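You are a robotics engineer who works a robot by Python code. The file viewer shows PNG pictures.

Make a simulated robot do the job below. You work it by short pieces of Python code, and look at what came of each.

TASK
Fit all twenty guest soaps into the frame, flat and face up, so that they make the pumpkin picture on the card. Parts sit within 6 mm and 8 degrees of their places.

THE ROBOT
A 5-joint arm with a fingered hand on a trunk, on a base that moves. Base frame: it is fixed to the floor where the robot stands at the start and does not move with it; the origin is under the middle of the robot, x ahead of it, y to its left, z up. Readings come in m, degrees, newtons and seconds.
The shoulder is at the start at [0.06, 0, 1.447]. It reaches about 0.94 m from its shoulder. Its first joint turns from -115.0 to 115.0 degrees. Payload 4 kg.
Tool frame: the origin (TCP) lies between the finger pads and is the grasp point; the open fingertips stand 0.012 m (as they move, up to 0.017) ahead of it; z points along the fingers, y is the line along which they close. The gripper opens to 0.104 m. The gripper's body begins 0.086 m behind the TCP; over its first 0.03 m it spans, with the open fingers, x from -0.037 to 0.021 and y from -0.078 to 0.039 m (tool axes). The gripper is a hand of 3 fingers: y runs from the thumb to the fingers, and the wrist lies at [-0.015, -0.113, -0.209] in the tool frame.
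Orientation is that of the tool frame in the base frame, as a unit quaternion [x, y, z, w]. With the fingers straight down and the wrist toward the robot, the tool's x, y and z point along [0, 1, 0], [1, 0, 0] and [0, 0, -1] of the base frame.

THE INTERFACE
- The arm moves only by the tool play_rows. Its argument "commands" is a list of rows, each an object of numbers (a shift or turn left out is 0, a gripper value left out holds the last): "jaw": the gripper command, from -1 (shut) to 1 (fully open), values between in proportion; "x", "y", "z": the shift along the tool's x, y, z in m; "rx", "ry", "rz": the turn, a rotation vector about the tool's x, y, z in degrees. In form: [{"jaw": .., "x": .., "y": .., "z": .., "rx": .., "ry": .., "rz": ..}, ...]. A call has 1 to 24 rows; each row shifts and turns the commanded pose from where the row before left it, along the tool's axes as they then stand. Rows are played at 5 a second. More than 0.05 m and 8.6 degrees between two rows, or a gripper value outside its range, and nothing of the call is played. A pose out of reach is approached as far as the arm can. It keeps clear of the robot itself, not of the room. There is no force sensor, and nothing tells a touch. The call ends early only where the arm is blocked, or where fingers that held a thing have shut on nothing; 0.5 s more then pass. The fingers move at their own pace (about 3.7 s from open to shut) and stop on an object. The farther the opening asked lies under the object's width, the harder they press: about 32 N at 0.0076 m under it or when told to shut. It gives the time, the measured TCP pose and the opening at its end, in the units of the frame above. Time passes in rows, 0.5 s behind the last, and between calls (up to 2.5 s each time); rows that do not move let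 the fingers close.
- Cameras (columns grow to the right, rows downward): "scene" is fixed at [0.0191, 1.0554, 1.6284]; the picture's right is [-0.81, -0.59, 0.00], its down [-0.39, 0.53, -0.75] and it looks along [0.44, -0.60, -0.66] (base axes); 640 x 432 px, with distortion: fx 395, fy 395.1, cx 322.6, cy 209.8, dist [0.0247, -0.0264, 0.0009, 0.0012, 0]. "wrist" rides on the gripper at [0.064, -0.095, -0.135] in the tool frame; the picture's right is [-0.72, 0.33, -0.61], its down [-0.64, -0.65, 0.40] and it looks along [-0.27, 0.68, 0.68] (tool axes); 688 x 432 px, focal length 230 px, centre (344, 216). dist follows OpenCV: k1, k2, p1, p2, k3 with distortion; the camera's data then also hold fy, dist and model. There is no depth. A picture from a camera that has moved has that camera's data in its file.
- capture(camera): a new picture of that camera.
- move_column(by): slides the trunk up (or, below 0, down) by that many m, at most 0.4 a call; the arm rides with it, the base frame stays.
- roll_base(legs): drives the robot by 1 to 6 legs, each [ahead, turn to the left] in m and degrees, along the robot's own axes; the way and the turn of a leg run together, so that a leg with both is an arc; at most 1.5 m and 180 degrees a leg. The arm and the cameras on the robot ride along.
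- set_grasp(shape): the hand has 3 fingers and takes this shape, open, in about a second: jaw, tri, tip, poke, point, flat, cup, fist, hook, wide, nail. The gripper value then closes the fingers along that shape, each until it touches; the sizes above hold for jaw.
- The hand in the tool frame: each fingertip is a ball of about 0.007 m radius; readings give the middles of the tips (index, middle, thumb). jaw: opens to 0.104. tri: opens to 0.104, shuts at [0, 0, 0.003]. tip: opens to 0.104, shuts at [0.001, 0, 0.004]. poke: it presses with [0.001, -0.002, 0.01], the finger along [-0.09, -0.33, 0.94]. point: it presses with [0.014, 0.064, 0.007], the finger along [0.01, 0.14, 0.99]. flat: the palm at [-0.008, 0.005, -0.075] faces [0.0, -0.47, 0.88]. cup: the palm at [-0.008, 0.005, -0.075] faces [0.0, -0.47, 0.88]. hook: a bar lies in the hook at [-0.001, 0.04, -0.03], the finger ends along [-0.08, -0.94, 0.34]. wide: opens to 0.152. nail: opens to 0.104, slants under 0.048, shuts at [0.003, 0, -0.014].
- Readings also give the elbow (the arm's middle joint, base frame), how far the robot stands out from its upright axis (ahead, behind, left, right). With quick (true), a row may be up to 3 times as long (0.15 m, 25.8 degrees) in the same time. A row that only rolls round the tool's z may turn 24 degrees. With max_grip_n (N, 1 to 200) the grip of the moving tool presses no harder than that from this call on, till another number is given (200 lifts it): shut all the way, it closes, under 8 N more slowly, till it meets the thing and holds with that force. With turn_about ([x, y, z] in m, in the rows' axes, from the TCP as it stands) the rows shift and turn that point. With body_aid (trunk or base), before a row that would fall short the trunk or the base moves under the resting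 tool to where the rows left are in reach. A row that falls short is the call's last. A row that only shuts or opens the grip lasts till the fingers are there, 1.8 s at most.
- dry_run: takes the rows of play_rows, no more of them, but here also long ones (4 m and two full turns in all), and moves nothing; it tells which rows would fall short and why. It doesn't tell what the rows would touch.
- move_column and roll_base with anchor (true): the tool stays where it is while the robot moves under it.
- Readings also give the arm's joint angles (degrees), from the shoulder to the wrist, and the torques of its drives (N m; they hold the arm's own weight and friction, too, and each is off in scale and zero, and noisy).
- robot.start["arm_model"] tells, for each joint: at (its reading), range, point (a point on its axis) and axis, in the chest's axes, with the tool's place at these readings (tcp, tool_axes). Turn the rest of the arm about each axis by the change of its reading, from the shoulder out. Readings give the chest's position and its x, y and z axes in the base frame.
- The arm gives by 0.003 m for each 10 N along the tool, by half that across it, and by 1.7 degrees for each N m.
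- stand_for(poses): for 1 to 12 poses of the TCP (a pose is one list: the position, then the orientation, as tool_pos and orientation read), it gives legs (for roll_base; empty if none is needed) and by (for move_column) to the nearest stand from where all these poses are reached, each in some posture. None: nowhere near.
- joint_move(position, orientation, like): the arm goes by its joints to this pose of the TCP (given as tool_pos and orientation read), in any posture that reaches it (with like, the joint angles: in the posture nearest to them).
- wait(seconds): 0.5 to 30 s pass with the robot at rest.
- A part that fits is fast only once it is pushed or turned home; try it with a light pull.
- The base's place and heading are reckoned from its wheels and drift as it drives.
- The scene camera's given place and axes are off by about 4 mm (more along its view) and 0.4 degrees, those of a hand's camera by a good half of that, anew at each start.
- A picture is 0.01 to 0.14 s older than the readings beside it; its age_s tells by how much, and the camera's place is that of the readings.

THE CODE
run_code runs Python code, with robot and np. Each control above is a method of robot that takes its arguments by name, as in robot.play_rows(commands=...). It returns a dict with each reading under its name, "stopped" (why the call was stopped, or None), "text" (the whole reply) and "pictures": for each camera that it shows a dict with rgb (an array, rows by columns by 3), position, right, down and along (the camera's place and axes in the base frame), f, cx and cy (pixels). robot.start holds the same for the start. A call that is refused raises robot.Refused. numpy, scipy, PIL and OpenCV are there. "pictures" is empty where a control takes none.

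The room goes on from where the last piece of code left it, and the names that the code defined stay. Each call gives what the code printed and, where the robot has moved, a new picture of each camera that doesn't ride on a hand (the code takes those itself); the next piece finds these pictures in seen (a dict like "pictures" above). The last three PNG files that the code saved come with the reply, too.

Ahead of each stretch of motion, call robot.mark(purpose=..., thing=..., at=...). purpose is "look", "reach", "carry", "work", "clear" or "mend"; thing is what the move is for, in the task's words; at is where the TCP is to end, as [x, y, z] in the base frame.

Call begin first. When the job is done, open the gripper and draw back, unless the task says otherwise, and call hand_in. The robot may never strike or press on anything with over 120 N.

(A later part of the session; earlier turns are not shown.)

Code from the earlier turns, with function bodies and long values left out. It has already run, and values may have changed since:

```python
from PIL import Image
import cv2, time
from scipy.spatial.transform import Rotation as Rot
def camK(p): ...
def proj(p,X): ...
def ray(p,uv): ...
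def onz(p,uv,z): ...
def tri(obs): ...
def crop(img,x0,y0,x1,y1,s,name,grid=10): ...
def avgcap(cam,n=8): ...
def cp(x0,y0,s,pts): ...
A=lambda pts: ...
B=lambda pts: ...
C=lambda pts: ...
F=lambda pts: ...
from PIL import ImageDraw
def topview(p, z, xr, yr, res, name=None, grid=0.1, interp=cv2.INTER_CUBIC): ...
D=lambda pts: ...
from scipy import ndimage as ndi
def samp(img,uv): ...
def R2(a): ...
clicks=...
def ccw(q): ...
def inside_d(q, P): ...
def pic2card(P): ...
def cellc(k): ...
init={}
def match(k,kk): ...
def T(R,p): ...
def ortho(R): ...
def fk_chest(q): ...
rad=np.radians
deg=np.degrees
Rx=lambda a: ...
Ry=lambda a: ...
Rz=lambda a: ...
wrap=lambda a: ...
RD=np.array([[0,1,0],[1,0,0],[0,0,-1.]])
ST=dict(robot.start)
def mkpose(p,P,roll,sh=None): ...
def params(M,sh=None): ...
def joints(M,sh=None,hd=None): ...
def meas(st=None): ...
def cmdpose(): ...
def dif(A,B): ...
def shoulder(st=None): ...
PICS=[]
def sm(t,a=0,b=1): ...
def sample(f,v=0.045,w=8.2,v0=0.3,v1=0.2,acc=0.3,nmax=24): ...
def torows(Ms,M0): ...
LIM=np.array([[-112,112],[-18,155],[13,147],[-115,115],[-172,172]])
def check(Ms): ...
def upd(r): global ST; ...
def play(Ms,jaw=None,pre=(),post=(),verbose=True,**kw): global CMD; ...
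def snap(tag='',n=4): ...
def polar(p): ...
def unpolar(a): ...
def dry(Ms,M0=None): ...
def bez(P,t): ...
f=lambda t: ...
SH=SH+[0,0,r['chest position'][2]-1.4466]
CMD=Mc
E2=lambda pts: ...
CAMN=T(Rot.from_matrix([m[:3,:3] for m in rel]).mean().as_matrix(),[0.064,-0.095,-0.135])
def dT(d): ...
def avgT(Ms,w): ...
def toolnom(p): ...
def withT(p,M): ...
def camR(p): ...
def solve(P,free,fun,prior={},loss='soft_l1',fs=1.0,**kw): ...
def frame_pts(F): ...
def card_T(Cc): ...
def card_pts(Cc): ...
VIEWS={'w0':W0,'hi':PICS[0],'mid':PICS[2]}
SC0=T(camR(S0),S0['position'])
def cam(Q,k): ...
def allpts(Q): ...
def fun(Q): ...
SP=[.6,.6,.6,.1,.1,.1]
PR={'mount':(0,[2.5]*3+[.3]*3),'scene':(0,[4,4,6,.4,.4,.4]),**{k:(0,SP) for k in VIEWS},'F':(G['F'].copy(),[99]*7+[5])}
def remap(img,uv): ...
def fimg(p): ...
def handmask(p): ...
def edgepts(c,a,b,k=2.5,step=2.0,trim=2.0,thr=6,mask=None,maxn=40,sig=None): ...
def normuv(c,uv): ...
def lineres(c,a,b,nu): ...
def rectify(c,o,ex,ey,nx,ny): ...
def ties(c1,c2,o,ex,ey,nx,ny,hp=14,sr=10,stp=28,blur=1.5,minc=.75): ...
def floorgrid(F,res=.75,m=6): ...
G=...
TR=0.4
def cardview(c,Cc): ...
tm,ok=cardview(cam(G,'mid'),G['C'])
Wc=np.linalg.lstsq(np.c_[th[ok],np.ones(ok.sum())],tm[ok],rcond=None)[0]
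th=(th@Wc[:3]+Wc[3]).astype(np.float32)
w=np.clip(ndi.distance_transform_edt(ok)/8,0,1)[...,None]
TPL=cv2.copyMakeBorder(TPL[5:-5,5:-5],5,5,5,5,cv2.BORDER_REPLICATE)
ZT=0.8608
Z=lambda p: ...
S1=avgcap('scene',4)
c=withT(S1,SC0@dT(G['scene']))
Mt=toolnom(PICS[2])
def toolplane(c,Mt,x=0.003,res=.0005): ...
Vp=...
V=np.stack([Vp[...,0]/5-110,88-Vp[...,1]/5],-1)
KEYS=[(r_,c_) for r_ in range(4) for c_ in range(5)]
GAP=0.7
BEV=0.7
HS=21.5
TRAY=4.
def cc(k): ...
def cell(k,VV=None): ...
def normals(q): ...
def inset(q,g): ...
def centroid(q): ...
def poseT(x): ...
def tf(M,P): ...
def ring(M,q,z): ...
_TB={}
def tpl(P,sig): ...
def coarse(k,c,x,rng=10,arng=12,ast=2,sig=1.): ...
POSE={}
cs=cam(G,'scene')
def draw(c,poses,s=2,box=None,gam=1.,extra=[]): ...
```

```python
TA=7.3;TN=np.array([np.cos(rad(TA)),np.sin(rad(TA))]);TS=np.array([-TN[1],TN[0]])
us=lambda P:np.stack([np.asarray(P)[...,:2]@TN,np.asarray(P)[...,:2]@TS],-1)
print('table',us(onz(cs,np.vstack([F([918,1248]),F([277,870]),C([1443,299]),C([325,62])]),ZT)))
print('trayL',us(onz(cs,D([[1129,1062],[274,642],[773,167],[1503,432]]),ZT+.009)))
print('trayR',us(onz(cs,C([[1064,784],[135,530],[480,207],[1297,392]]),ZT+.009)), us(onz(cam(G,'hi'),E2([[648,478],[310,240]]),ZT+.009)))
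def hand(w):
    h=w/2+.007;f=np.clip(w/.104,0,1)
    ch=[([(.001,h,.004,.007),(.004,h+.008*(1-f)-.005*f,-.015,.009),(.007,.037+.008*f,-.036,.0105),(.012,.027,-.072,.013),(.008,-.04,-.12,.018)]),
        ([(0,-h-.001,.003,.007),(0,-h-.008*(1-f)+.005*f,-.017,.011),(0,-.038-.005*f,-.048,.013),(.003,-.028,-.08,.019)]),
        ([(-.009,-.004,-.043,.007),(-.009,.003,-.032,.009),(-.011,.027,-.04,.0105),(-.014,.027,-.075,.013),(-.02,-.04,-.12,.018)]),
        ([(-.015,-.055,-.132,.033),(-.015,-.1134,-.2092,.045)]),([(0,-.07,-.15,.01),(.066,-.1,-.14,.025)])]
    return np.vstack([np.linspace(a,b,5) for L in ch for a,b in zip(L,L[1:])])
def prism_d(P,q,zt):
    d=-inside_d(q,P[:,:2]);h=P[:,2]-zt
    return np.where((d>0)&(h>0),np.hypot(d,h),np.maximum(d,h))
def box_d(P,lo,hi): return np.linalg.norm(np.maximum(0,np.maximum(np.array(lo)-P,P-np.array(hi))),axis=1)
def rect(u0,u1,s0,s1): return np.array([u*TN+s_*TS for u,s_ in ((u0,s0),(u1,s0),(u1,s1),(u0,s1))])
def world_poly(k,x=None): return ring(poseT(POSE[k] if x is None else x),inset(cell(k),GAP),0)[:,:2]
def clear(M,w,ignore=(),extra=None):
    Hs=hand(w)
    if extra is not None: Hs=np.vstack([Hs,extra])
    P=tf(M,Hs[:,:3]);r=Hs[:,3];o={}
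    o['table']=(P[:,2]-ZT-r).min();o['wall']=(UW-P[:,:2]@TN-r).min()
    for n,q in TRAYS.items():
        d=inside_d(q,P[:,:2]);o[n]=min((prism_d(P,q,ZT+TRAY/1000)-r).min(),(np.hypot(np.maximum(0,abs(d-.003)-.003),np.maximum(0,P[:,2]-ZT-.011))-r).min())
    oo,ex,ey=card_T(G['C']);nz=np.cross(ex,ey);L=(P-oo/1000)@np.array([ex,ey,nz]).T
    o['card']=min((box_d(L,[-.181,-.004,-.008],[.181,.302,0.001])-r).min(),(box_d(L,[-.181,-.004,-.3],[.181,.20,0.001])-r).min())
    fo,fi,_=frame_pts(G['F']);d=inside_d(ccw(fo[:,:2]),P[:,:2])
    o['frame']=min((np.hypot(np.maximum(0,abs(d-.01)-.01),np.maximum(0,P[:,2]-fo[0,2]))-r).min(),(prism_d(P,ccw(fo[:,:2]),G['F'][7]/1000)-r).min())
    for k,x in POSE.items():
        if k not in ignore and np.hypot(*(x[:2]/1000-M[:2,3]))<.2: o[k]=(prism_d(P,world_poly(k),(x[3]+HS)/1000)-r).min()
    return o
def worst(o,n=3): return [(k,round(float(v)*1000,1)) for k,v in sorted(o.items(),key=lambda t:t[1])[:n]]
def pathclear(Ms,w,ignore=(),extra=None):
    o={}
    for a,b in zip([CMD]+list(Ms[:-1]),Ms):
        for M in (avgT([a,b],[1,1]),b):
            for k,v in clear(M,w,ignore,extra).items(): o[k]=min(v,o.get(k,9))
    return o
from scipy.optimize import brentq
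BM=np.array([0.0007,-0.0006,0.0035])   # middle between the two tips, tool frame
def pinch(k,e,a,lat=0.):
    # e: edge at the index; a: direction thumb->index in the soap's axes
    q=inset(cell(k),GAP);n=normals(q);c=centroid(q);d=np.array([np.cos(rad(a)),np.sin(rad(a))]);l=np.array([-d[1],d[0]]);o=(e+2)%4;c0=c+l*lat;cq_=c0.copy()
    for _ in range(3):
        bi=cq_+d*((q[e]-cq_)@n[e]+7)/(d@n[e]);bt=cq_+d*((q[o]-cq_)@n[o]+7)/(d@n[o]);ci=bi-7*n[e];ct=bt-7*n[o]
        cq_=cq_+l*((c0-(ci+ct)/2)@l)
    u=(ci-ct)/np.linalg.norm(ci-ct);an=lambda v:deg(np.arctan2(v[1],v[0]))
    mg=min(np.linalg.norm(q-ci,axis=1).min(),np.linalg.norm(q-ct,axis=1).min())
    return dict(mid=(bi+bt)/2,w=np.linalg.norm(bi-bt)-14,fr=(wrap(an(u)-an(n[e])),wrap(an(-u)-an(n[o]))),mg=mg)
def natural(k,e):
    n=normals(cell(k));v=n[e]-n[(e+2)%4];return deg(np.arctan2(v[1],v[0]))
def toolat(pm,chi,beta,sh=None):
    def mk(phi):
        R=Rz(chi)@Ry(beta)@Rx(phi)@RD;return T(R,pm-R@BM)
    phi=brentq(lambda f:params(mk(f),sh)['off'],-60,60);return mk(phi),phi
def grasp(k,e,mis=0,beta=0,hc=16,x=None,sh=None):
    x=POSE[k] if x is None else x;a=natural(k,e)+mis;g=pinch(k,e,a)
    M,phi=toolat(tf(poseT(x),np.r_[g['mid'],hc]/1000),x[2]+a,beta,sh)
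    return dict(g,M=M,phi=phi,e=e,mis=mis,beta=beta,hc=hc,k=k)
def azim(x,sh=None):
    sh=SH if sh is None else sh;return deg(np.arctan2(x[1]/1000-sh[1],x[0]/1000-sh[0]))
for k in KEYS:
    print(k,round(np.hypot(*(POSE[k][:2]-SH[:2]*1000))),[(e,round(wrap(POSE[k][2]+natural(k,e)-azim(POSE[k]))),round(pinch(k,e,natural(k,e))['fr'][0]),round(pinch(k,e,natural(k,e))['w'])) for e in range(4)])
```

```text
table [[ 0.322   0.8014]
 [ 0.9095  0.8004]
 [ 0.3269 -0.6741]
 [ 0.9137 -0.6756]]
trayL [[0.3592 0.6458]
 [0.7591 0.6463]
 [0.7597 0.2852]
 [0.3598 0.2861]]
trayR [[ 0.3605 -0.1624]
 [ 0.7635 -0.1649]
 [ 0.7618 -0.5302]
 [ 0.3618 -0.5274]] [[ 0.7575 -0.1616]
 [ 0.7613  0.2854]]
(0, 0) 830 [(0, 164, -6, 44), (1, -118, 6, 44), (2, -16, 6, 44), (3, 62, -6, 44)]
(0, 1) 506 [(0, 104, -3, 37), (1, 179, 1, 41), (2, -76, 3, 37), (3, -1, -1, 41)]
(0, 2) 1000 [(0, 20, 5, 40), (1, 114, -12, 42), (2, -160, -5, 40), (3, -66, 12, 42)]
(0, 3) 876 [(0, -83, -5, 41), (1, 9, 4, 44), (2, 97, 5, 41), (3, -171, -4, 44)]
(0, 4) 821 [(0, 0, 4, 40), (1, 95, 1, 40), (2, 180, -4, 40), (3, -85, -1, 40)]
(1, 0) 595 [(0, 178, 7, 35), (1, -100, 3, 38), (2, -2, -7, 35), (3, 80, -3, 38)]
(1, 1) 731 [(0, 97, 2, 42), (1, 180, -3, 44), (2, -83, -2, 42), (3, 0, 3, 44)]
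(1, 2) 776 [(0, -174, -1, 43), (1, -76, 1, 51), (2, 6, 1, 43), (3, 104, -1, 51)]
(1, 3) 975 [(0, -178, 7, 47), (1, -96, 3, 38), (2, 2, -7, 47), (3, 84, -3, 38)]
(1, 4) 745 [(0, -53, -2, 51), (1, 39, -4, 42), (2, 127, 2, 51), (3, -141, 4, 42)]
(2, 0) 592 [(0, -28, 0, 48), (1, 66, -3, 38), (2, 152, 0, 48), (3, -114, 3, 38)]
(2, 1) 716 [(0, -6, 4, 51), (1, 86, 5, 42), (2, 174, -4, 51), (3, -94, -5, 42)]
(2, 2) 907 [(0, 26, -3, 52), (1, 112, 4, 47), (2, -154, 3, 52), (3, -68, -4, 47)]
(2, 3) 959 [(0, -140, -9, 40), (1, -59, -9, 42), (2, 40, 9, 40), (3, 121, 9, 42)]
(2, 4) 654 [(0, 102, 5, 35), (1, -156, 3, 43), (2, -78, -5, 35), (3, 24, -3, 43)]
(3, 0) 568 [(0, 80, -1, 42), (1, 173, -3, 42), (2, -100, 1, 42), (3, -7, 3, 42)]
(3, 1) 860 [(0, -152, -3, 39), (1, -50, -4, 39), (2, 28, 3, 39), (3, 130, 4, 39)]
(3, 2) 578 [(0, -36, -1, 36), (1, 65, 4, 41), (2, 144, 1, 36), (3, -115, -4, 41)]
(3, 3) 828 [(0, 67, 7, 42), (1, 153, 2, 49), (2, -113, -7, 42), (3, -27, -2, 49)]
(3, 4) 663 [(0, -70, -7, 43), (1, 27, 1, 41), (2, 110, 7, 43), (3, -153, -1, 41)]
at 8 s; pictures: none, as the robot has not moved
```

```python
UW=0.912;TRAYS={'trayL':rect(.3595,.760,.2855,.646),'trayR':rect(.3605,.760,-.524,-.162)}
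JW=lambda w:float(np.clip(w/104*2-1,-1,1))
def lerp(M0,M1,sh=None):
    a,b=params(M0),params(M1)
    return lambda t:mkpose(M0[:3,3]*(1-t)+M1[:3,3]*t,a['P']+(b['P']-a['P'])*t,a['roll']+(b['roll']-a['roll'])*t)
def up(M,h):
    M=M.copy();M[2,3]+=h;return M
def transit(M0,M1,rise=0.,zc=None,rot0=None):
    # rise straight by 'rise', arc over at height zc, end at M1
    a,b=params(M0),params(M1);p0,p1=M0[:3,3],M1[:3,3];L=np.linalg.norm((p1-p0)[:2])
    zc=max(p0[2]+rise,p1[2]) if zc is None else zc
    pa=p0+[0,0,rise*.6];ctrl=[pa,np.r_[p0[:2],zc+.01*(rise>0)],np.r_[p0[:2]*.85+p1[:2]*.15,zc+.01*(rise>0)],np.r_[p0[:2]*.15+p1[:2]*.85,zc],p1] if rise>0 else [p0,np.r_[p0[:2]*.3+p1[:2]*.7,zc],p1]
    pts=np.vstack([np.linspace(p0,pa,8)[:-1] if rise>0 else np.zeros((0,3)),[bez(ctrl,t) for t in np.linspace(0,1,80)]])
    s_=np.r_[0,np.cumsum(np.linalg.norm(np.diff(pts,axis=0),axis=1)+1e-9)];s0=(rise*.6 if rot0 is None else rot0)/s_[-1];s_/=s_[-1]
    def f(t):
        u=np.clip((t-s0)/(1-s0),0,1);u=.6*u+.4*sm(u)
        return mkpose([np.interp(t,s_,pts[:,i]) for i in range(3)],a['P']+(b['P']-a['P'])*u,a['roll']+(b['roll']-a['roll'])*u)
    return f
k=(3,2);g=grasp(k,0,mis=6,beta=2,hc=15.5);print({a:b for a,b in g.items() if a!='M'},worst(clear(g['M'],(g['w']+24)/1000)))
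Ms=sample(transit(CMD,up(g['M'],.04),zc=.97));print(len(Ms),worst(pathclear(Ms,.09)));check(Ms);dry(Ms)
robot.mark(purpose='reach',thing='guest soap with the mouth',at=g['M'][:3,3].tolist())
r=play(Ms,jaw=JW(g['w']+24));print(r['fingertips'])
def view(name):
    p=snap(name);fimg(p);handmask(p);VIEWS[name]=p;G[name]=np.zeros(6);PR[name]=(0,SP);return cam(G,name)
def around(c,X,rx=70,ry=60):
    u=proj(c,X);h,w=c['rgb'].shape[:2];x0=int(np.clip(u[0]-rx,0,w-2*rx));y0=int(np.clip(u[1]-ry,0,h-2*ry));return (x0,y0,x0+2*rx,y0+2*ry)
c=view('h32');x,e=coarse(k,c,POSE[k],ast=1);print(x,e)
draw(c,{**POSE,k:x},1).save('a.png');draw(c,{k:x},8,around(c,poseT(x)[:3,3]+[0,0,.015],60,50)).save('b.png')
```

```text
{'mid': array([-4.1399, -3.3186]), 'w': np.float64(36.13455298882383), 'fr': (np.float64(7.057774404674717), np.float64(9.56913767183778)), 'mg': np.float64(18.37845763242938), 'phi': 20.640652578963593, 'e': 0, 'mis': 6, 'beta': 2, 'hc': 15.5, 'k': (3, 2)} [('table', 6.8), ((3, 2), 9.8), ('card', 29.5)]
7 [('card', 38.0), ((3, 2), 39.8), ('table', 46.3)]
rows 7 t 10.2 err [ 0.36  1.85 -1.51] [-0.053  0.086  0.098] w 0.0588 chest z 1.2483
[[0.0012, 0.0355, 0.004], [-0.0091, -0.0045, -0.0469], [0.0001, -0.0369, 0.0022]]
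[627.4551  23.2222  70.     860.8   ] 54.9
at 11 s; pictures: scene, a.png, b.png
```

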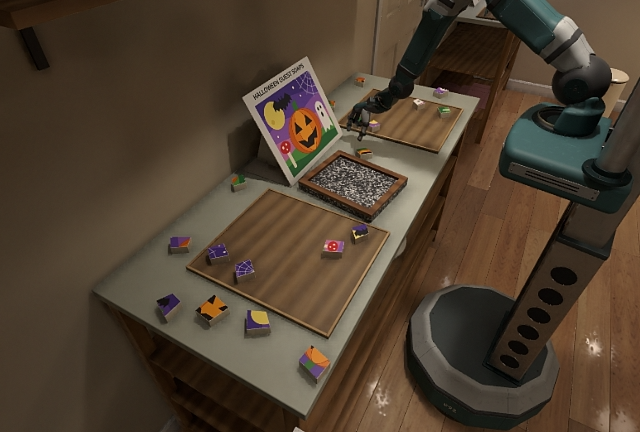

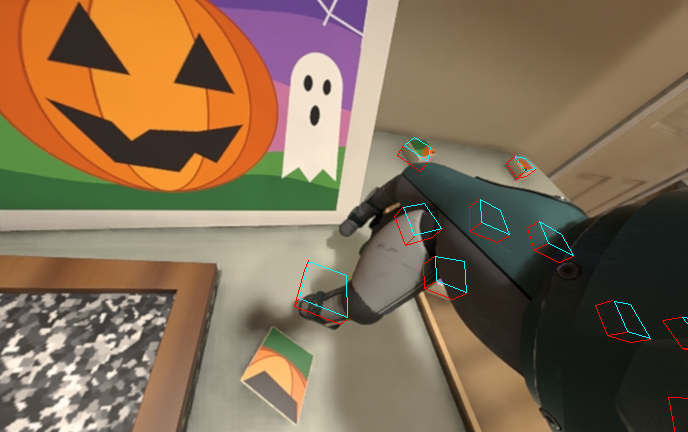

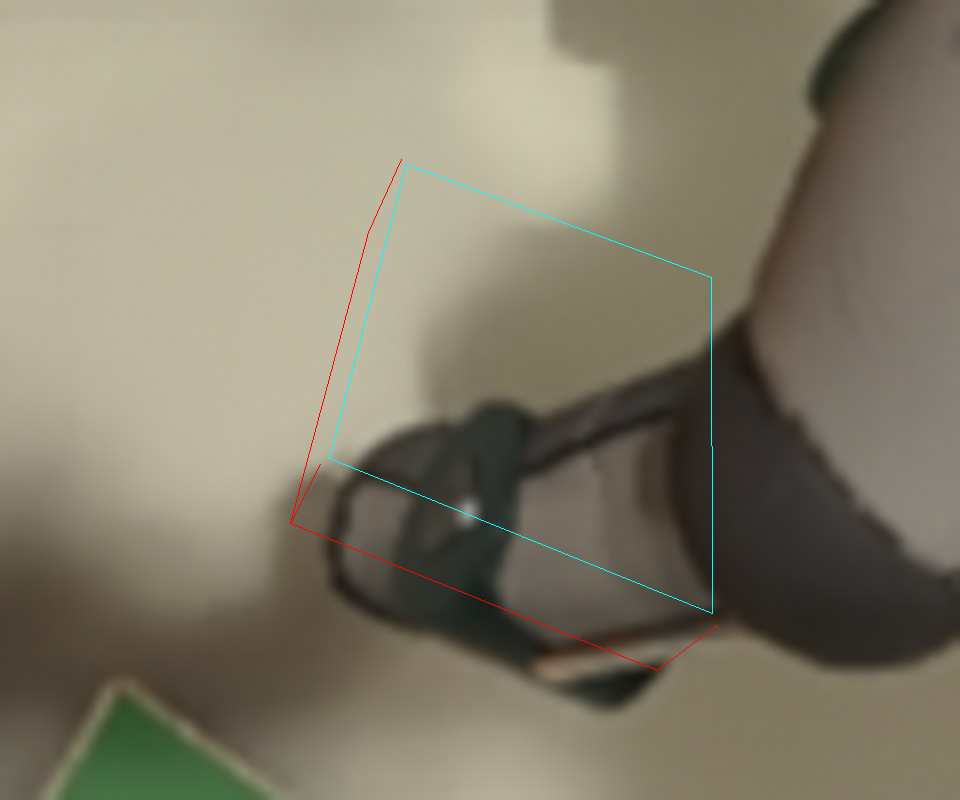

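```python
def scene():
    p=avgcap('scene',3);fimg(p);handmask(p);return withT(p,SC0@dT(G['scene']))
c2=scene()
X=onz(c,[[280,375]],ZT+HS/1000)[0]*1000
x,e=coarse(k,c,[X[0],X[1],40,ZT*1000],arng=40,ast=1);print(x,e,coarse(k,c2,x,sig=2));POSE[k]=x
draw(c2,POSE,3,(140,60,490,400),.8).save('a.png');draw(c,{k:x},8,around(c,poseT(x)[:3,3]+[0,0,.015],60,56)).save('b.png')
```

```text
[572.4327  58.3604  58.     860.8   ] 34.0 (array([579.4327,  52.3604,  58.    , 860.8   ]), 28.8)
at 11 s; pictures: a.png, b.png
```

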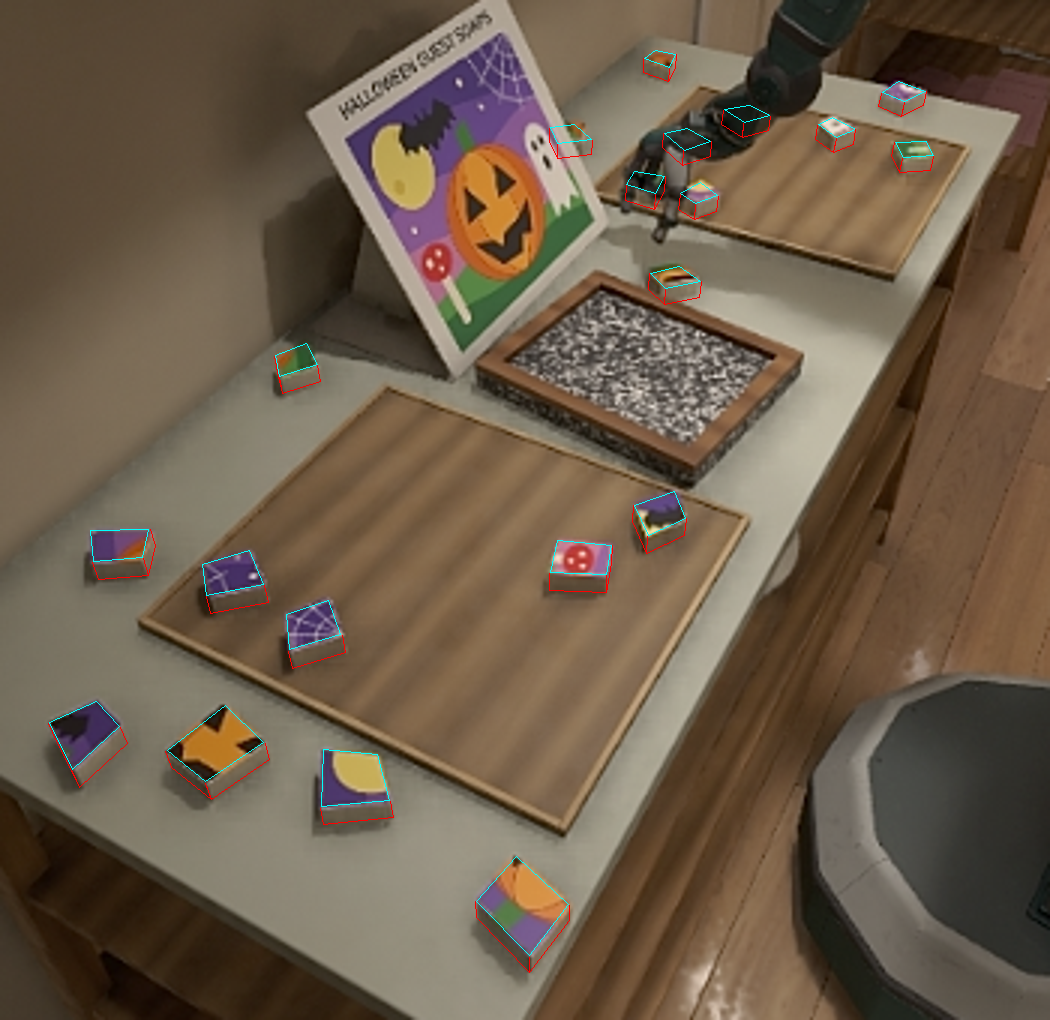

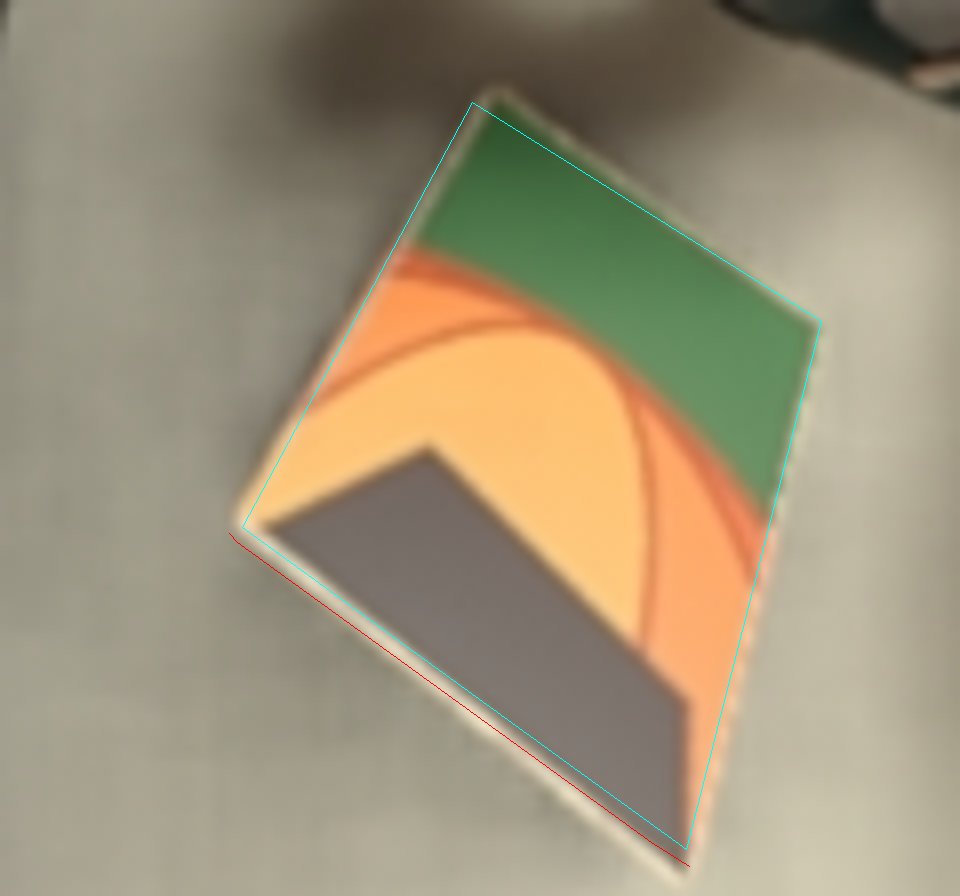

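```python
OBS={}
def observe(k,kk=1.75,sr=10):
    c=cam(G,k);X=allpts(G);eo=[]
    for n in ('fo','fi','co','ci'):
        for i in range(4):
            uv=edgepts(c,X[n][i],X[n][(i+1)%4],k=kk,mask=c['mask'],maxn=12,trim=3)
            if len(uv)>2: eo.append((n,i,normuv(c,uv)))
    ti=np.zeros((0,4)) if k in('mid','w0') else ties(cam(G,'mid'),c,*floorgrid(G['F']),sr=sr,blur=3 if k=='scene' else 1.5)
    OBS[k]=(eo,ti)
BALL=[(np.array([0.0012,0.0581,0.003]),np.array([353.5,212.8]))]
def calres(Q,keys):
    X=allpts(Q);cm=cam(Q,'mid');r=[]
    for k in keys:
        c=cam(Q,k);eo,ti=OBS[k]
        r+=[lineres(c,X[n][i],X[n][(i+1)%4],nu)/.6 for n,i,nu in eo]
        if len(ti): r.append((proj(c,onz(cm,ti[:,:2],Q['F'][7]/1000))-ti[:,2:])/.15)
    cw=withT(PICS[0],CAMN@dT(Q['mount']));r+=[(proj(cw,X_)-uv)/.7 for X_,uv in BALL]
    return r
def calib(keys,new=(),show=True):
    global G
    for kk in (5,2.5,1.75):
        for k in new: observe(k,kk,12)
        if new: G=solve(G,list(new),lambda Q:calres(Q,new),{k:(0,np.array(SP)*5) for k in new})
    G=solve(G,['F','C','mount']+list(keys),lambda Q:calres(Q,keys),PR)
    if show:
        for k in G['_sd']: print(k,G[k].round(2),G['_sd'][k].round(2))
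for k_ in ('scene','w0','hi','mid'): observe(k_)
CK=['scene','w0','hi','mid','h32'];calib(CK,['h32']);print({k_:(len(v[0]),len(v[1])) for k_,v in OBS.items()})
print([round(float(np.abs(x).mean()),2) for x in calres(G,['h32'])])
c=cam(G,'h32')
def texsetup(k,c,M,er=1.8,extra_mask=None):
    t=proj(c,ring(M,inset(cell(k),GAP+BEV),HS));h,w=c['rgb'].shape[:2]
    u0=np.maximum(np.floor(t.min(0)).astype(int),1);u1=np.minimum(np.ceil(t.max(0)).astype(int),[w-2,h-2])
    U=np.stack(np.meshgrid(np.arange(u0[0],u1[0]+1),np.arange(u0[1],u1[1]+1)),-1).reshape(-1,2)
    if len(U): U=U[inside_d(ccw(t),U.astype(float))>er];U=U[c['mask'][U[:,1],U[:,0]]==0]
    if len(U)<30: return None
    U=U[::max(1,len(U)//1500)];mmpp=np.linalg.norm(M[:3,3]-c['position'])*1000/c['f']
    return normuv(c,U),c['fl'][U[:,1],U[:,0]],np.sqrt(max(0,(mmpp*.95)**2-1.)),(U-U.mean(0))/30
def topcoords(c,M,nu,z=None):
    Mi=np.linalg.inv(M);o=tf(Mi,c['position'])*1000;d=nu@(Mi[:3,:3]@camR(c)).T
    return o[:2]+d[:,:2]*(((HS if z is None else z)-o[2])/d[:,2])[:,None]
def texres(k,c,M,ts):
    nu,col,sig,uv=ts;t=tpl(topcoords(c,M,nu)+cc(k),sig);r=[]
    for ch in range(3):
        a=t[:,ch]/255;Am=np.c_[a,np.ones(len(a)),uv,uv*a[:,None]]
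        r.append(Am@np.linalg.solve(Am.T@Am+1e-3*np.eye(6),Am.T@col[:,ch])-col[:,ch])
    return np.array(r).T
x=POSE[k].copy()
for it in range(3):
    ts=texsetup(k,c,poseT(x),3)
    Q=solve({'x':x},['x'],lambda Q:[texres(k,c,poseT(Q['x']),ts)/10]);x=Q['x'];print(x,Q['_sd'],texres(k,c,poseT(x),ts).std())
M=poseT(x);im=rectify(c,tf(M,[-.035,.03,HS/1000]),M[:3,0]*.0000625,-M[:3,1]*.0000625,960,960)[0]
I=Image.fromarray(np.clip(im,0,255).astype(np.uint8));d=ImageDraw.Draw(I);q=cell(k);d.line([tuple(a) for a in (np.vstack([q,q[:1]])*[1,-1]+[35,30])*16],fill=(0,0,255));I.save('a.png')
```

```text
F [515.72 215.48  -0.35 222.22 177.64  19.75 891.57 881.28] [1.08 0.71 0.14 0.41 0.35 0.08 0.97 0.98]
C [690.65 151.82 865.76   7.4   30.21 360.04 300.41 305.12  16.58 243.57] [1.17 0.79 1.07 0.14 0.14 0.8  0.63 0.67 0.19 0.53]
mount [ 1.14 -1.35 -2.42 -0.15  0.04  0.01] [0.66 0.72 0.99 0.11 0.1  0.1 ]
scene [-2.54  3.92  0.69 -0.05  0.33  0.04] [2.93 1.98 2.52 0.09 0.11 0.1 ]
w0 [-0.2   0.06 -0.26  0.01  0.02  0.01] [0.58 0.58 0.56 0.09 0.08 0.09]
hi [ 0.13 -0.03 -0.09  0.01  0.04  0.04] [0.44 0.47 0.49 0.07 0.07 0.06]
mid [ 0.15 -0.35  0.25  0.01 -0.08  0.07] [0.38 0.37 0.38 0.07 0.07 0.06]
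h32 [-0.02  0.3  -0.02  0.03  0.02 -0.09] [0.47 0.48 0.45 0.09 0.08 0.07]
{'scene': (16, 54), 'w0': (8, 0), 'hi': (16, 54), 'mid': (16, 0), 'h32': (8, 2)}
[0.78, 0.35, 0.55, 0.21, 0.22, 0.23, 0.34, 0.17, 0.58, 0.07]
[573.0805  57.3898  55.3926 859.5131] {'x': array([0.0277, 0.0492, 0.0968, 0.3429])} 8.421819546272323
[573.0686  57.383   55.3914 859.4605] {'x': array([0.0199, 0.0356, 0.0699, 0.2467])} 8.759537944334307
[573.0687  57.3829  55.3915 859.4588] {'x': array([0.0199, 0.0356, 0.07  , 0.2468])} 8.758909623171053
at 11 s; pictures: a.png
```

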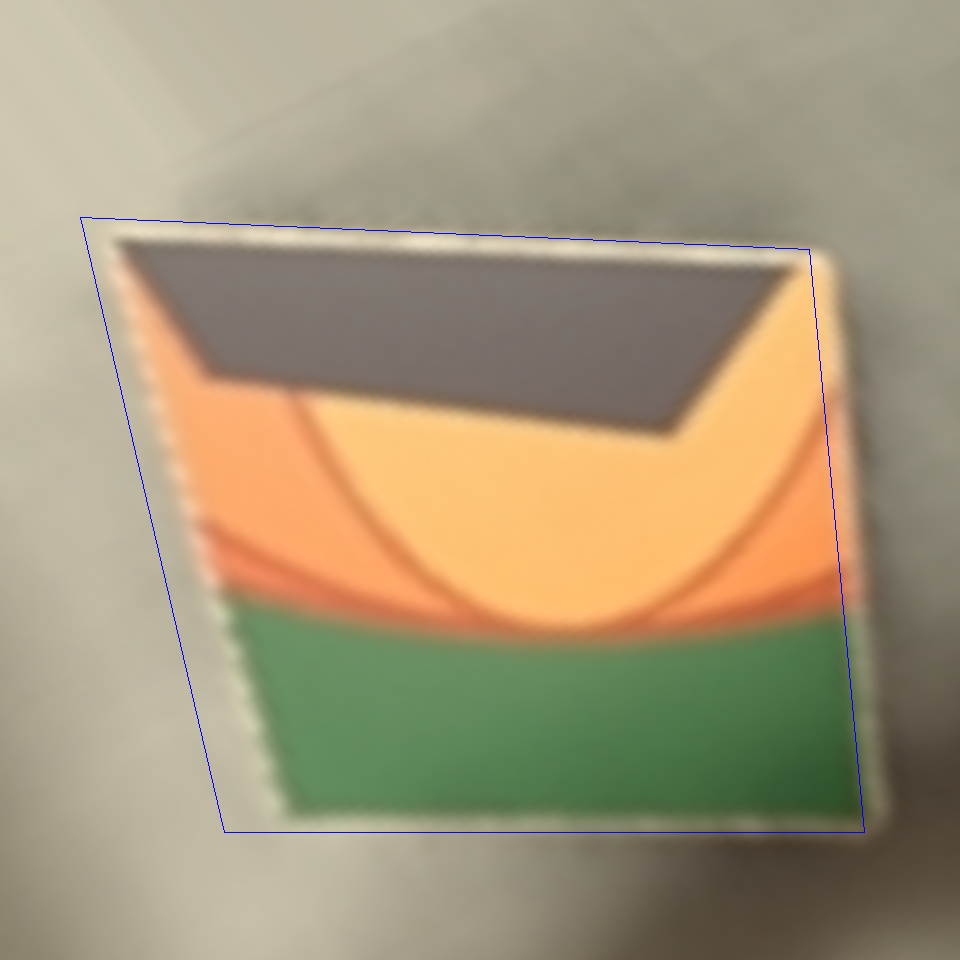

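```python
GAP=0.3;BEV=1.0;HS=20.;ZT=0.8612;CELL={}
def gridcell(k,VV=None):
    VV=V if VV is None else VV;r_,c_=k
    return np.array([VV[r_+1,c_],VV[r_+1,c_+1],VV[r_,c_+1],VV[r_,c_]])-cc(k)
def cell(k): return CELL[k] if k in CELL else gridcell(k)
for k_ in POSE: POSE[k_][3]+=.4
CREAM=np.array([1,.95,.80]);CREAM/=np.linalg.norm(CREAM)
def printedge(k,c,M,q,i,rng,trim=2.5):
    # points of the print's border along edge i: the step from the print's colour toward the cream rim
    a,b=q[i],q[(i+1)%4];n=normals(q)[i];L=np.linalg.norm(b-a);P=a+(b-a)*np.linspace(trim/L,1-trim/L,22)[:,None]
    U=proj(c,ring(M,P,HS));e=U[-1]-U[0];e/=np.linalg.norm(e);nn=np.array([-e[1],e[0]])
    pm=(proj(c,ring(M,P+n,HS))-U).mean(0)@nn;nn*=np.sign(pm);kk=max(rng*abs(pm),1.25);h,w=c['rgb'].shape[:2]
    ok=(U[:,0]>4)&(U[:,0]<w-5)&(U[:,1]>4)&(U[:,1]<h-5);U=U[ok];P=P[ok]
    ok=c['mask'][U[:,1].round().astype(int),U[:,0].round().astype(int)]==0
    t=tpl(P-n*1.5+cc(k),0);dv=np.array([250,240,205])-t;ok&=np.linalg.norm(dv,axis=1)>55
    U=U[ok];dv=dv[ok]
    if len(U)<2: return np.zeros((0,2))
    dv=dv-.6*(dv@CREAM)[:,None]*CREAM;dv/=np.linalg.norm(dv,axis=1,keepdims=True)
    o=np.arange(-np.ceil(kk*4)-2,np.ceil(kk*4)+2.1)/4
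    pr=sum(remap(c['fl'],U[:,None]+o[None,:,None]*nn+e*j) for j in (-.7,0,.7))/3
    g=((pr[:,4:]-pr[:,:-4])*dv[:,None]).sum(2);o=o[2:-2];j=g.argmax(1);ar=np.arange(len(U));good=(j>0)&(j<len(o)-1)&(g[ar,j]>6);j=np.clip(j,1,len(o)-2)
    d=(g[ar,j-1]-g[ar,j+1])/(2*(g[ar,j-1]-2*g[ar,j]+g[ar,j+1])-1e-6)
    return (U+(o[j]+.25*np.clip(d,-1,1))[:,None]*nn)[good]
def shape_from(k,c,M,rngs=(4,2,1.2)):
    q0=inset(cell(k),GAP+BEV);q=q0.copy()
    for rng in rngs:
        pts=[topcoords(c,M,normuv(c,printedge(k,c,M,q,i,rng))) for i in range(4)]
        def fn(Q):
            qq=Q['q'].reshape(4,2);n=normals(qq);return [(pts[i]-qq[i])@n[i]/.2 for i in range(4)]
        q=solve({'q':q.ravel()},['q'],fn,{'q':(q0.ravel(),2.)})['q'].reshape(4,2)
    return q,[(len(a),round(float(a.std()*.2),2) if len(a) else 0) for a in fn({'q':q})]
x=POSE[k].copy();x[:3]=[573.07,57.38,55.39];POSE[k]=x
q,info=shape_from(k,c,poseT(x));print(q+cc(k),info);CELL[k]=inset(q,-GAP-BEV)
g=grasp(k,0,mis=6,beta=0,hc=15);print({a:b for a,b in g.items() if a!='M'})
def curve(M0,ctrl,M1,rot=(0,1)):
    a,b=params(M0),params(M1)
    return lambda t:mkpose(bez([M0[:3,3],*ctrl,M1[:3,3]],t),a['P']+(b['P']-a['P'])*sm(t,*rot),a['roll']+(b['roll']-a['roll'])*sm(t,*rot))
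pt=g['M'][:3,3];Ms=sample(curve(CMD,[pt+[0,0,.045],pt+[0,0,.04],pt+[0,0,.02]],g['M'],(0,.6)),v=.02)
print(len(Ms),worst(pathclear(Ms,.058)));check(Ms);dry(Ms)
robot.mark(purpose='reach',thing='guest soap with the mouth',at=pt.tolist())
r=play(Ms)
c=view('g32');CK.append('g32');calib(CK,['g32']);c=cam(G,'g32')
draw(c,{k:x},6,around(c,poseT(x)[:3,3]+[0,0,.015],75,65)).save('b.png')
```

```text
[[-17.0476 -86.9666]
 [ 19.0219 -86.9708]
 [ 15.9508 -52.6446]
 [-27.6103 -50.8695]] [(22, 0.04), (22, 0.12), (22, 0.02), (21, 0.19)]
{'mid': array([-2.5194, -3.3829]), 'w': np.float64(37.35369410294359), 'fr': (np.float64(7.074883253980886), np.float64(9.40170405674121)), 'mg': np.float64(17.440364073967206), 'phi': 27.665573998249755, 'e': 0, 'mis': 6, 'beta': 0, 'hc': 15, 'k': (3, 2)}
8 [('table', 7.7), ((3, 2), 8.3), ('frame', 29.0)]
rows 8 t 12.4 err [ 0.97 -0.34 -0.17] [-0.158  0.015  0.073] w 0.0588 chest z 1.2483
F [515.51 215.16  -0.38 222.22 177.46  19.7  891.6  881.22] [1.   0.63 0.12 0.38 0.33 0.07 0.92 0.93]
C [690.64 151.53 865.21   7.42  30.09 360.08 300.7  305.23  16.59 243.87] [1.08 0.7  1.   0.13 0.12 0.74 0.58 0.62 0.15 0.49]
mount [ 1.06 -1.01 -2.49 -0.12  0.06 -0.01] [0.61 0.66 0.96 0.09 0.09 0.09]
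scene [-1.99  3.55  0.86 -0.07  0.32  0.03] [2.8  1.95 2.4  0.09 0.11 0.09]
w0 [-0.27  0.09 -0.32  0.03  0.05  0.04] [0.57 0.58 0.55 0.09 0.08 0.09]
hi [ 0.16 -0.12 -0.13  0.02  0.03  0.06] [0.42 0.45 0.49 0.07 0.07 0.05]
mid [ 0.05 -0.39  0.14  0.03 -0.09  0.1 ] [0.36 0.34 0.34 0.06 0.06 0.05]
h32 [-0.21  0.4   0.04  0.02  0.02 -0.05] [0.38 0.4  0.4  0.09 0.08 0.07]
g32 [ 0.31 -0.04  0.24 -0.02 -0.   -0.11] [0.37 0.36 0.39 0.07 0.06 0.06]
at 12 s; pictures: scene, b.png
```

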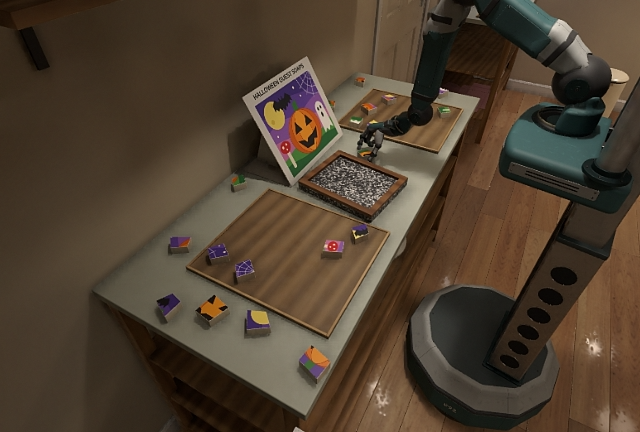

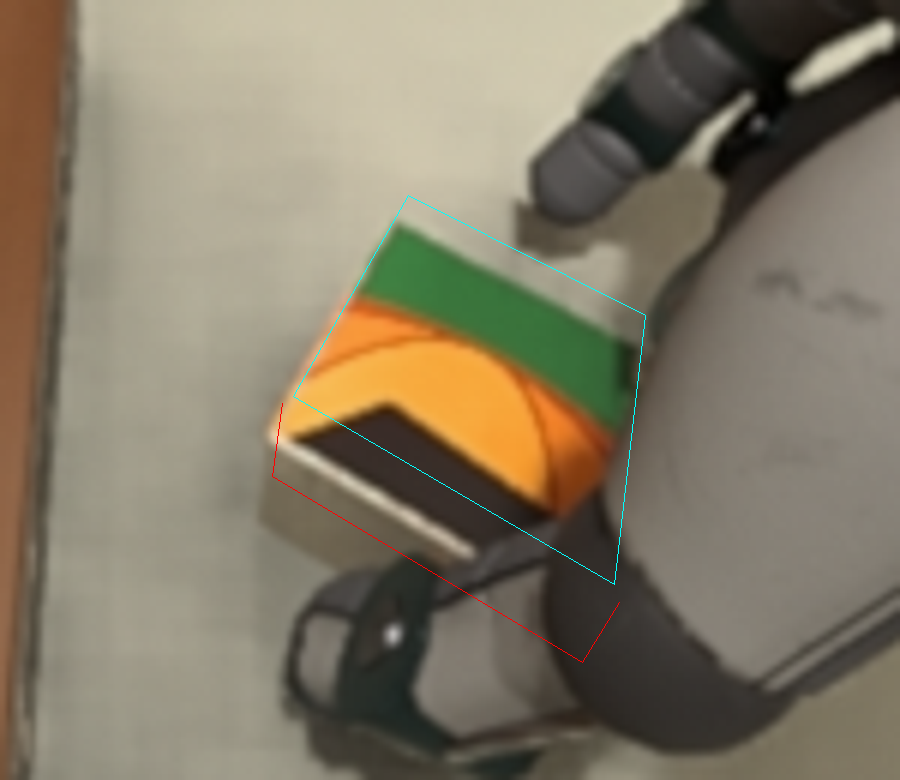

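```python
def sideobs(k,c,M,kk=2.):
    q=inset(cell(k),GAP);b=ring(M,q,0);t=ring(M,q,HS);n=normals(q)@M[:3,:2].T;o=[]
    vis=[n[i]@(c['position']-b[i])/np.linalg.norm(c['position']-b[i]) for i in range(4)]
    for i in range(4):
        if vis[i]>.25:
            uv=edgepts(c,b[i],b[(i+1)%4],k=kk,mask=c['mask'],thr=3,maxn=16,trim=3)
            if len(uv)>2: o.append((i,normuv(c,uv)))
    return o
def fine(k,c,M0,sig=(5,5,.3,.1,.1,5),rngs=(3,1.5,1.),bottom=False,we=.35,wt=30):
    # refine the pose of soap k in one picture; sig: prior in the soap's own axes
    M=M0;d=np.zeros(6);q=inset(cell(k),GAP+BEV);qb=inset(cell(k),GAP)
    for rng in rngs:
        ts=texsetup(k,c,M,2.2);eo=[normuv(c,printedge(k,c,M,q,i,rng)) for i in range(4)];so=sideobs(k,c,M) if bottom else []
        def fn(Q):
            M=M0@dT(Q['d']);t=ring(M,q,HS);b=ring(M,qb,0)
            return [lineres(c,t[i],t[(i+1)%4],eo[i])/we for i in range(4)]+[lineres(c,b[i],b[(i+1)%4],nu)/.5 for i,nu in so]+([texres(k,c,M,ts)/wt] if ts else [])
        Q=solve({'d':d},['d'],fn,{'d':(0,sig)},loss='cauchy',fs=1.5);d=Q['d'];M=M0@dT(d)
    r=fn(Q)
    return M,dict(d=d.round(2),sd=Q['_sd']['d'].round(2),e=[(len(a),round(float(np.median(a)*we),2)) for a in r[:4] if len(a)],b=[round(float(np.median(a)*.5),2) for a in r[4:4+len(so)]],tex=round(float(r[-1].std()*wt),1))
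def xof(M):
    return np.array([M[0,3]*1000,M[1,3]*1000,deg(np.arctan2(M[1,0]-M[0,1],M[0,0]+M[1,1])),M[2,3]*1000])
x1,e=coarse(k,c,x,ast=1);M,info=fine(k,c,poseT(x1),sig=(5,5,3,.1,.1,5));print(xof(M),info)
q=inset(cell(k),GAP)
for i,nu in sideobs(k,c,M,3):
    print(i,[(h,round(float(np.median(lineres(c,*ring(M,q,HS-h)[[i,(i+1)%4]],nu))),2)) for h in (18,19,20,21,22,23)])
c2=scene();print(coarse(k,c2,xof(M),sig=2))
draw(c,{k:M},6,around(c,M[:3,3]+[0,0,.015],60,50)).save('b.png')
```

```text
[567.8229  59.7887  54.6652 861.9084] {'d': array([ 0.2 ,  0.44,  0.71, -0.03, -0.05, -0.72]), 'sd': array([0.1 , 0.25, 0.41, 0.1 , 0.1 , 0.17]), 'e': [(20, 0.14), (22, 0.23), (9, -0.59)], 'b': [], 'tex': 8.5}
2 [(18, 2.57), (19, 2.03), (20, 1.49), (21, 0.96), (22, 0.43), (23, -0.09)]
(array([569.8229,  59.7887,  62.6652, 861.9084]), 32.4)
at 12 s; pictures: b.png
```

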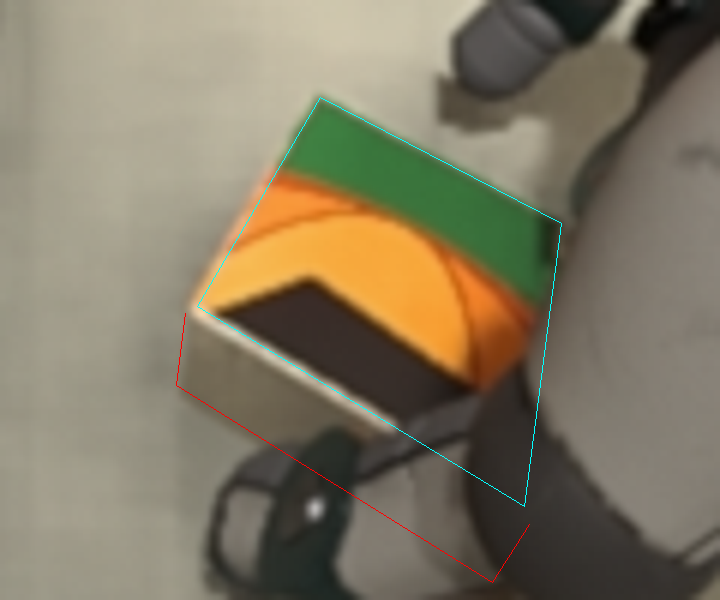

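```python
HS=22.;ZT=0.8605
for k_ in POSE: POSE[k_][3]-=.7
M,info=fine(k,c,poseT(np.r_[xof(M)[:3],ZT*1000]));POSE[k]=xof(M);print(POSE[k],info)
g=grasp(k,0,mis=6,beta=0,hc=16.5)
def tool(name): return toolnom(VIEWS[name])@dT(G[name])
Ms=sample(lerp(CMD,g['M']),v=.02);print(dif(CMD,g['M']),len(Ms))
r=play(Ms,post=[{'jaw':-1}],max_grip_n=8);print(r['text'],g['w'])
c=view('c32');CK.append('c32');calib(CK,['c32'],False);c=cam(G,'c32');print(G['c32'])
M,info=fine(k,c,poseT(POSE[k]),sig=(3,3,.5,2,2,5));print(xof(M),info)
draw(c,{k:M},6,around(c,M[:3,3]+[0,0,.015],60,50)).save('b.png')
```

```text
[567.5779  59.8692  54.6411 860.306 ] {'d': array([-0.08,  0.25, -0.19, -0.  , -0.04, -0.02]), 'sd': array([0.07, 0.16, 0.24, 0.09, 0.1 , 0.17]), 'e': [(20, 0.09), (22, 0.2), (9, -0.66)], 'b': [], 'tex': 8.5}
(array([-5.6 ,  2.43,  0.56]), array([ 1.029, -0.598, -0.749])) 1
rows 2 t 14.5 err [ 1.07 -0.07 -0.93] [-0.051  0.145  0.088] w 0.0324 chest z 1.2483
t: 14.5
tool_pos: [0.5693, 0.0535, 0.8786]
orientation: [0.841, 0.481, 0.215, -0.124]
gripper_width: 0.0324
shape: tip
fingertips: [[-0.0004, 0.0211, 0.0043], [-0.0093, -0.0048, -0.0537], [-0.0001, -0.0255, 0.0029]]
joint angles: [-2.1, 55.5, 0.0, 122.1, 0.0, -43.2, 42.4]
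joint torques: [1.27, -20.74, -0.29, -0.74, 0.03, -1.07, -0.09]
elbow: [0.3604, 0.0126, 1.4099]
joints allow a turn about the tool's z of: [0.0, 0.0]
trunk travel left (down, up): [-0.76, 0.23]
robot x, y, heading: [0.003, -0.0009, -0.1]
stands out: [0.607, 0.286, 0.326, 0.326]
chest position: [0.0011, 0.0005, 1.2483]
chest axes: [[1.0, 0.0, -0.0001], [0.0, 1.0, -0.0001], [0.0001, 0.0001, 1.0]] 37.35369410294359
[-0.1605 -0.1178  0.4846 -0.0053 -0.0224 -0.0078]
[567.4295  60.032   56.6857 860.5475] {'d': array([ 0.05,  0.22,  0.24,  0.74, -2.19,  2.04]), 'sd': array([0.22, 0.35, 0.4 , 0.42, 0.58, 0.26]), 'e': [(6, 0.02), (22, 0.08), (5, -0.47)], 'b': [], 'tex': 6.1}
at 14 s; pictures: scene, b.png
```

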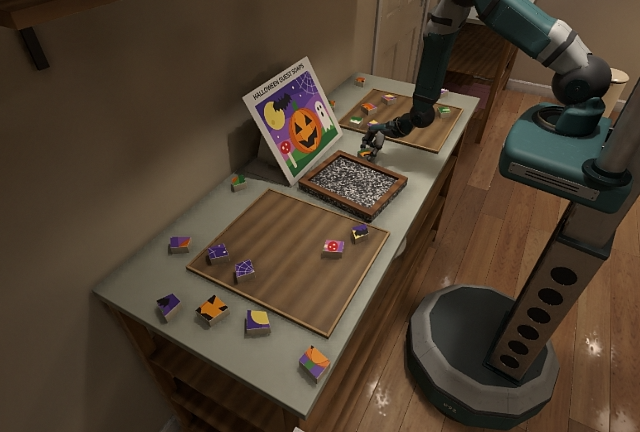

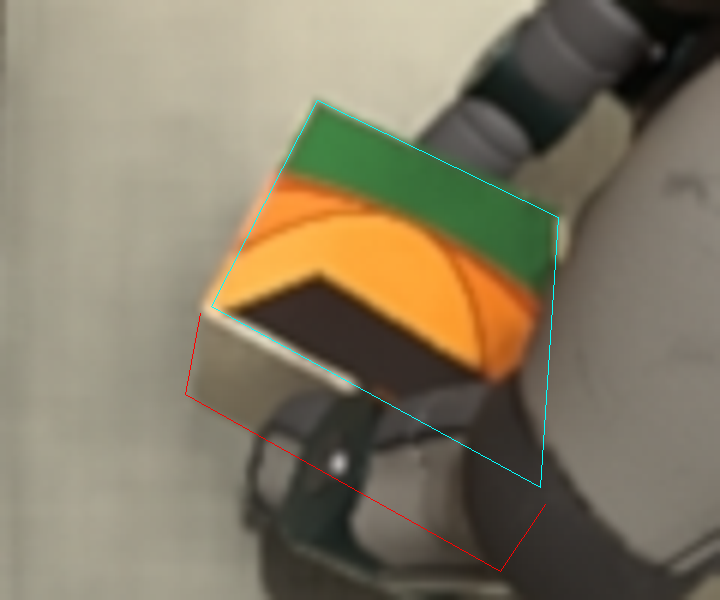

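```python
SF=np.r_[0.084*TN+0.30*TS,SH[2]];print(SF)
def cellpose(k,dx=0,dy=0):
    Fm=G['F'];p=R2(rad(Fm[2]))@(cc(k)+[dx,dy])+Fm[:2];return np.array([p[0],p[1],Fm[2],Fm[7]])
def surf(xy): return ZT*1000+TRAY*any(inside_d(q,np.array(xy)/1000)>0 for q in TRAYS.values())
def stagepose(k,xy,sh=None):
    sh=SF if sh is None else sh
    xc=cellpose(k);g=grasp(k,1,0,0,17,x=xc,sh=sh);pr=params(g['M'],sh);H=np.linalg.inv(g['M'])@poseT(xc);p=np.r_[np.array(xy)/1000,.88]
    for _ in range(4):
        Mk=mkpose(p,pr['P'],pr['roll'],sh)@H;p[:2]+=np.array(xy)/1000-Mk[:2,3]
    return np.array([xy[0],xy[1],xof(Mk)[2],surf(xy)])
def release(k,H,x,w):
    M0=poseT(x);b=ring(M0,inset(cell(k),GAP),0);out=[]
    for e in range(4):
        ax=b[(e+1)%4]-b[e];ax/=np.linalg.norm(ax)
        def mk(eps,ax=ax,e=e):
            R=Rot.from_rotvec(ax*rad(eps)).as_matrix();return T(R,b[e]-R@b[e])@M0@np.linalg.inv(H)
        es=np.arange(0,47,2.);of=np.array([params(mk(a))['off'] for a in es]);ii=np.where(of[:-1]*of[1:]<=0)[0]
        if len(ii):
            eps=brentq(lambda a:params(mk(a))['off'],es[ii[0]],es[ii[0]+1]);M=mk(eps);q,d=joints(M)
            out.append(dict(e=e,eps=round(eps,1),M=M,mk=mk,q=q,ok=q is not None and bool(np.all(q>=LIM[:,0]+1) and np.all(q<=LIM[:,1]-1)),clear=worst(clear(M,w/1000,[k]),2)))
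    return out
BM=np.array([0.0,-0.0012,0.0035])
M,info=fine(k,c,poseT(POSE[k]),sig=(3,3,.3,.3,.3,5));print(xof(M),info)
H=np.linalg.inv(tool('c32'))@M
tb=tf(np.linalg.inv(H),np.array(ST['fingertips']))*1000;print(tb,inside_d(inset(cell(k),GAP),tb[:,:2]))
xs=stagepose(k,(638,45));print(xs)
for o in release(k,H,xs,55): print({a:b for a,b in o.items() if a not in('M','mk')})
for k_ in KEYS: print(k_,round(grasp(k_,1,0,0,17,x=cellpose(k_),sh=SF)['phi']),end='; ')
```

```text
[0.0452 0.3082 1.2483]
[567.4119  59.3792  56.0505 860.4208] {'d': array([-0.5 , -0.15,  0.11, -0.  , -0.4 ,  1.41]), 'sd': array([0.12, 0.2 , 0.26, 0.23, 0.27, 0.19]), 'e': [(6, 0.02), (22, 0.22), (5, -0.63)], 'b': [], 'tex': 6.3}
[[ -0.713  -25.1133  14.3612]
 [-37.6194  -1.4432  61.1765]
 [ -3.9336  21.3758  15.7754]] [ -3.1448 -13.2608  -6.2041]
[638.      45.      -5.7962 860.5   ]
{'e': 0, 'eps': 41.9, 'q': array([  0.2913,  55.0424, 106.1092,  -5.8229, 111.1739]), 'ok': True, 'clear': [('table', -6.6), ((1, 0), 40.8)]}
(0, 0) 0; (0, 1) 5; (0, 2) -2; (0, 3) -8; (0, 4) -4; (1, 0) -6; (1, 1) -5; (1, 2) -6; (1, 3) -3; (1, 4) -3; (2, 0) -15; (2, 1) -12; (2, 2) -5; (2, 3) -8; (2, 4) -12; (3, 0) -20; (3, 1) -24; (3, 2) -24; (3, 3) -16; (3, 4) -13;
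at 14 s; pictures: none, as the robot has not moved
```

```python
def soap_pts(k,H):
    q=inset(cell(k),GAP);P=np.vstack([ring(H,q,0),ring(H,q,HS),ring(H,(q+np.roll(q,1,0))/2,0)]);return np.c_[P,np.zeros(len(P))]
o=release(k,H,xs,37.4)[0];print(o['clear'])
Ms=sample(transit(CMD,up(o['M'],.02),rise=.035));print(len(Ms),worst(pathclear(Ms[1:],.0374,[k],soap_pts(k,H))));check(Ms);dry(Ms)
robot.mark(purpose='carry',thing='guest soap with the mouth, turned the right way round beside the frame',at=o['M'][:3,3].tolist())
r=play(Ms);print(r['fingertips'])
c=view('r32');M0=tool('r32')@H;M,info=fine(k,c,M0,sig=(2,2,2,3,3,3));print(info)
draw(c,{**POSE,k:M},1).save('a.png');draw(c,{k:M0},6,around(c,M[:3,3]+[0,0,.015],60,50)).save('b.png')
```

```text
[('table', -0.7), ((1, 0), 41.1)]
12 [('table', 14.6), ('frame', 24.3), ((1, 0), 51.2)]
rows 12 t 17.4 err [1.68 0.39 0.95] [ 0.12   0.136 -0.056] w 0.032 chest z 1.2483
[[-0.0004, 0.0211, 0.0043], [-0.0093, -0.0025, -0.0589], [0.0002, -0.0244, 0.0031]]
{'d': array([ 0.46,  0.63,  0.45,  0.96, -1.34,  0.83]), 'sd': array([0.28, 0.74, 0.88, 0.64, 0.69, 0.28]), 'e': [(6, 0.29), (22, 0.04), (4, -0.52)], 'b': [], 'tex': 10.5}
at 17 s; pictures: scene, a.png, b.png
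```

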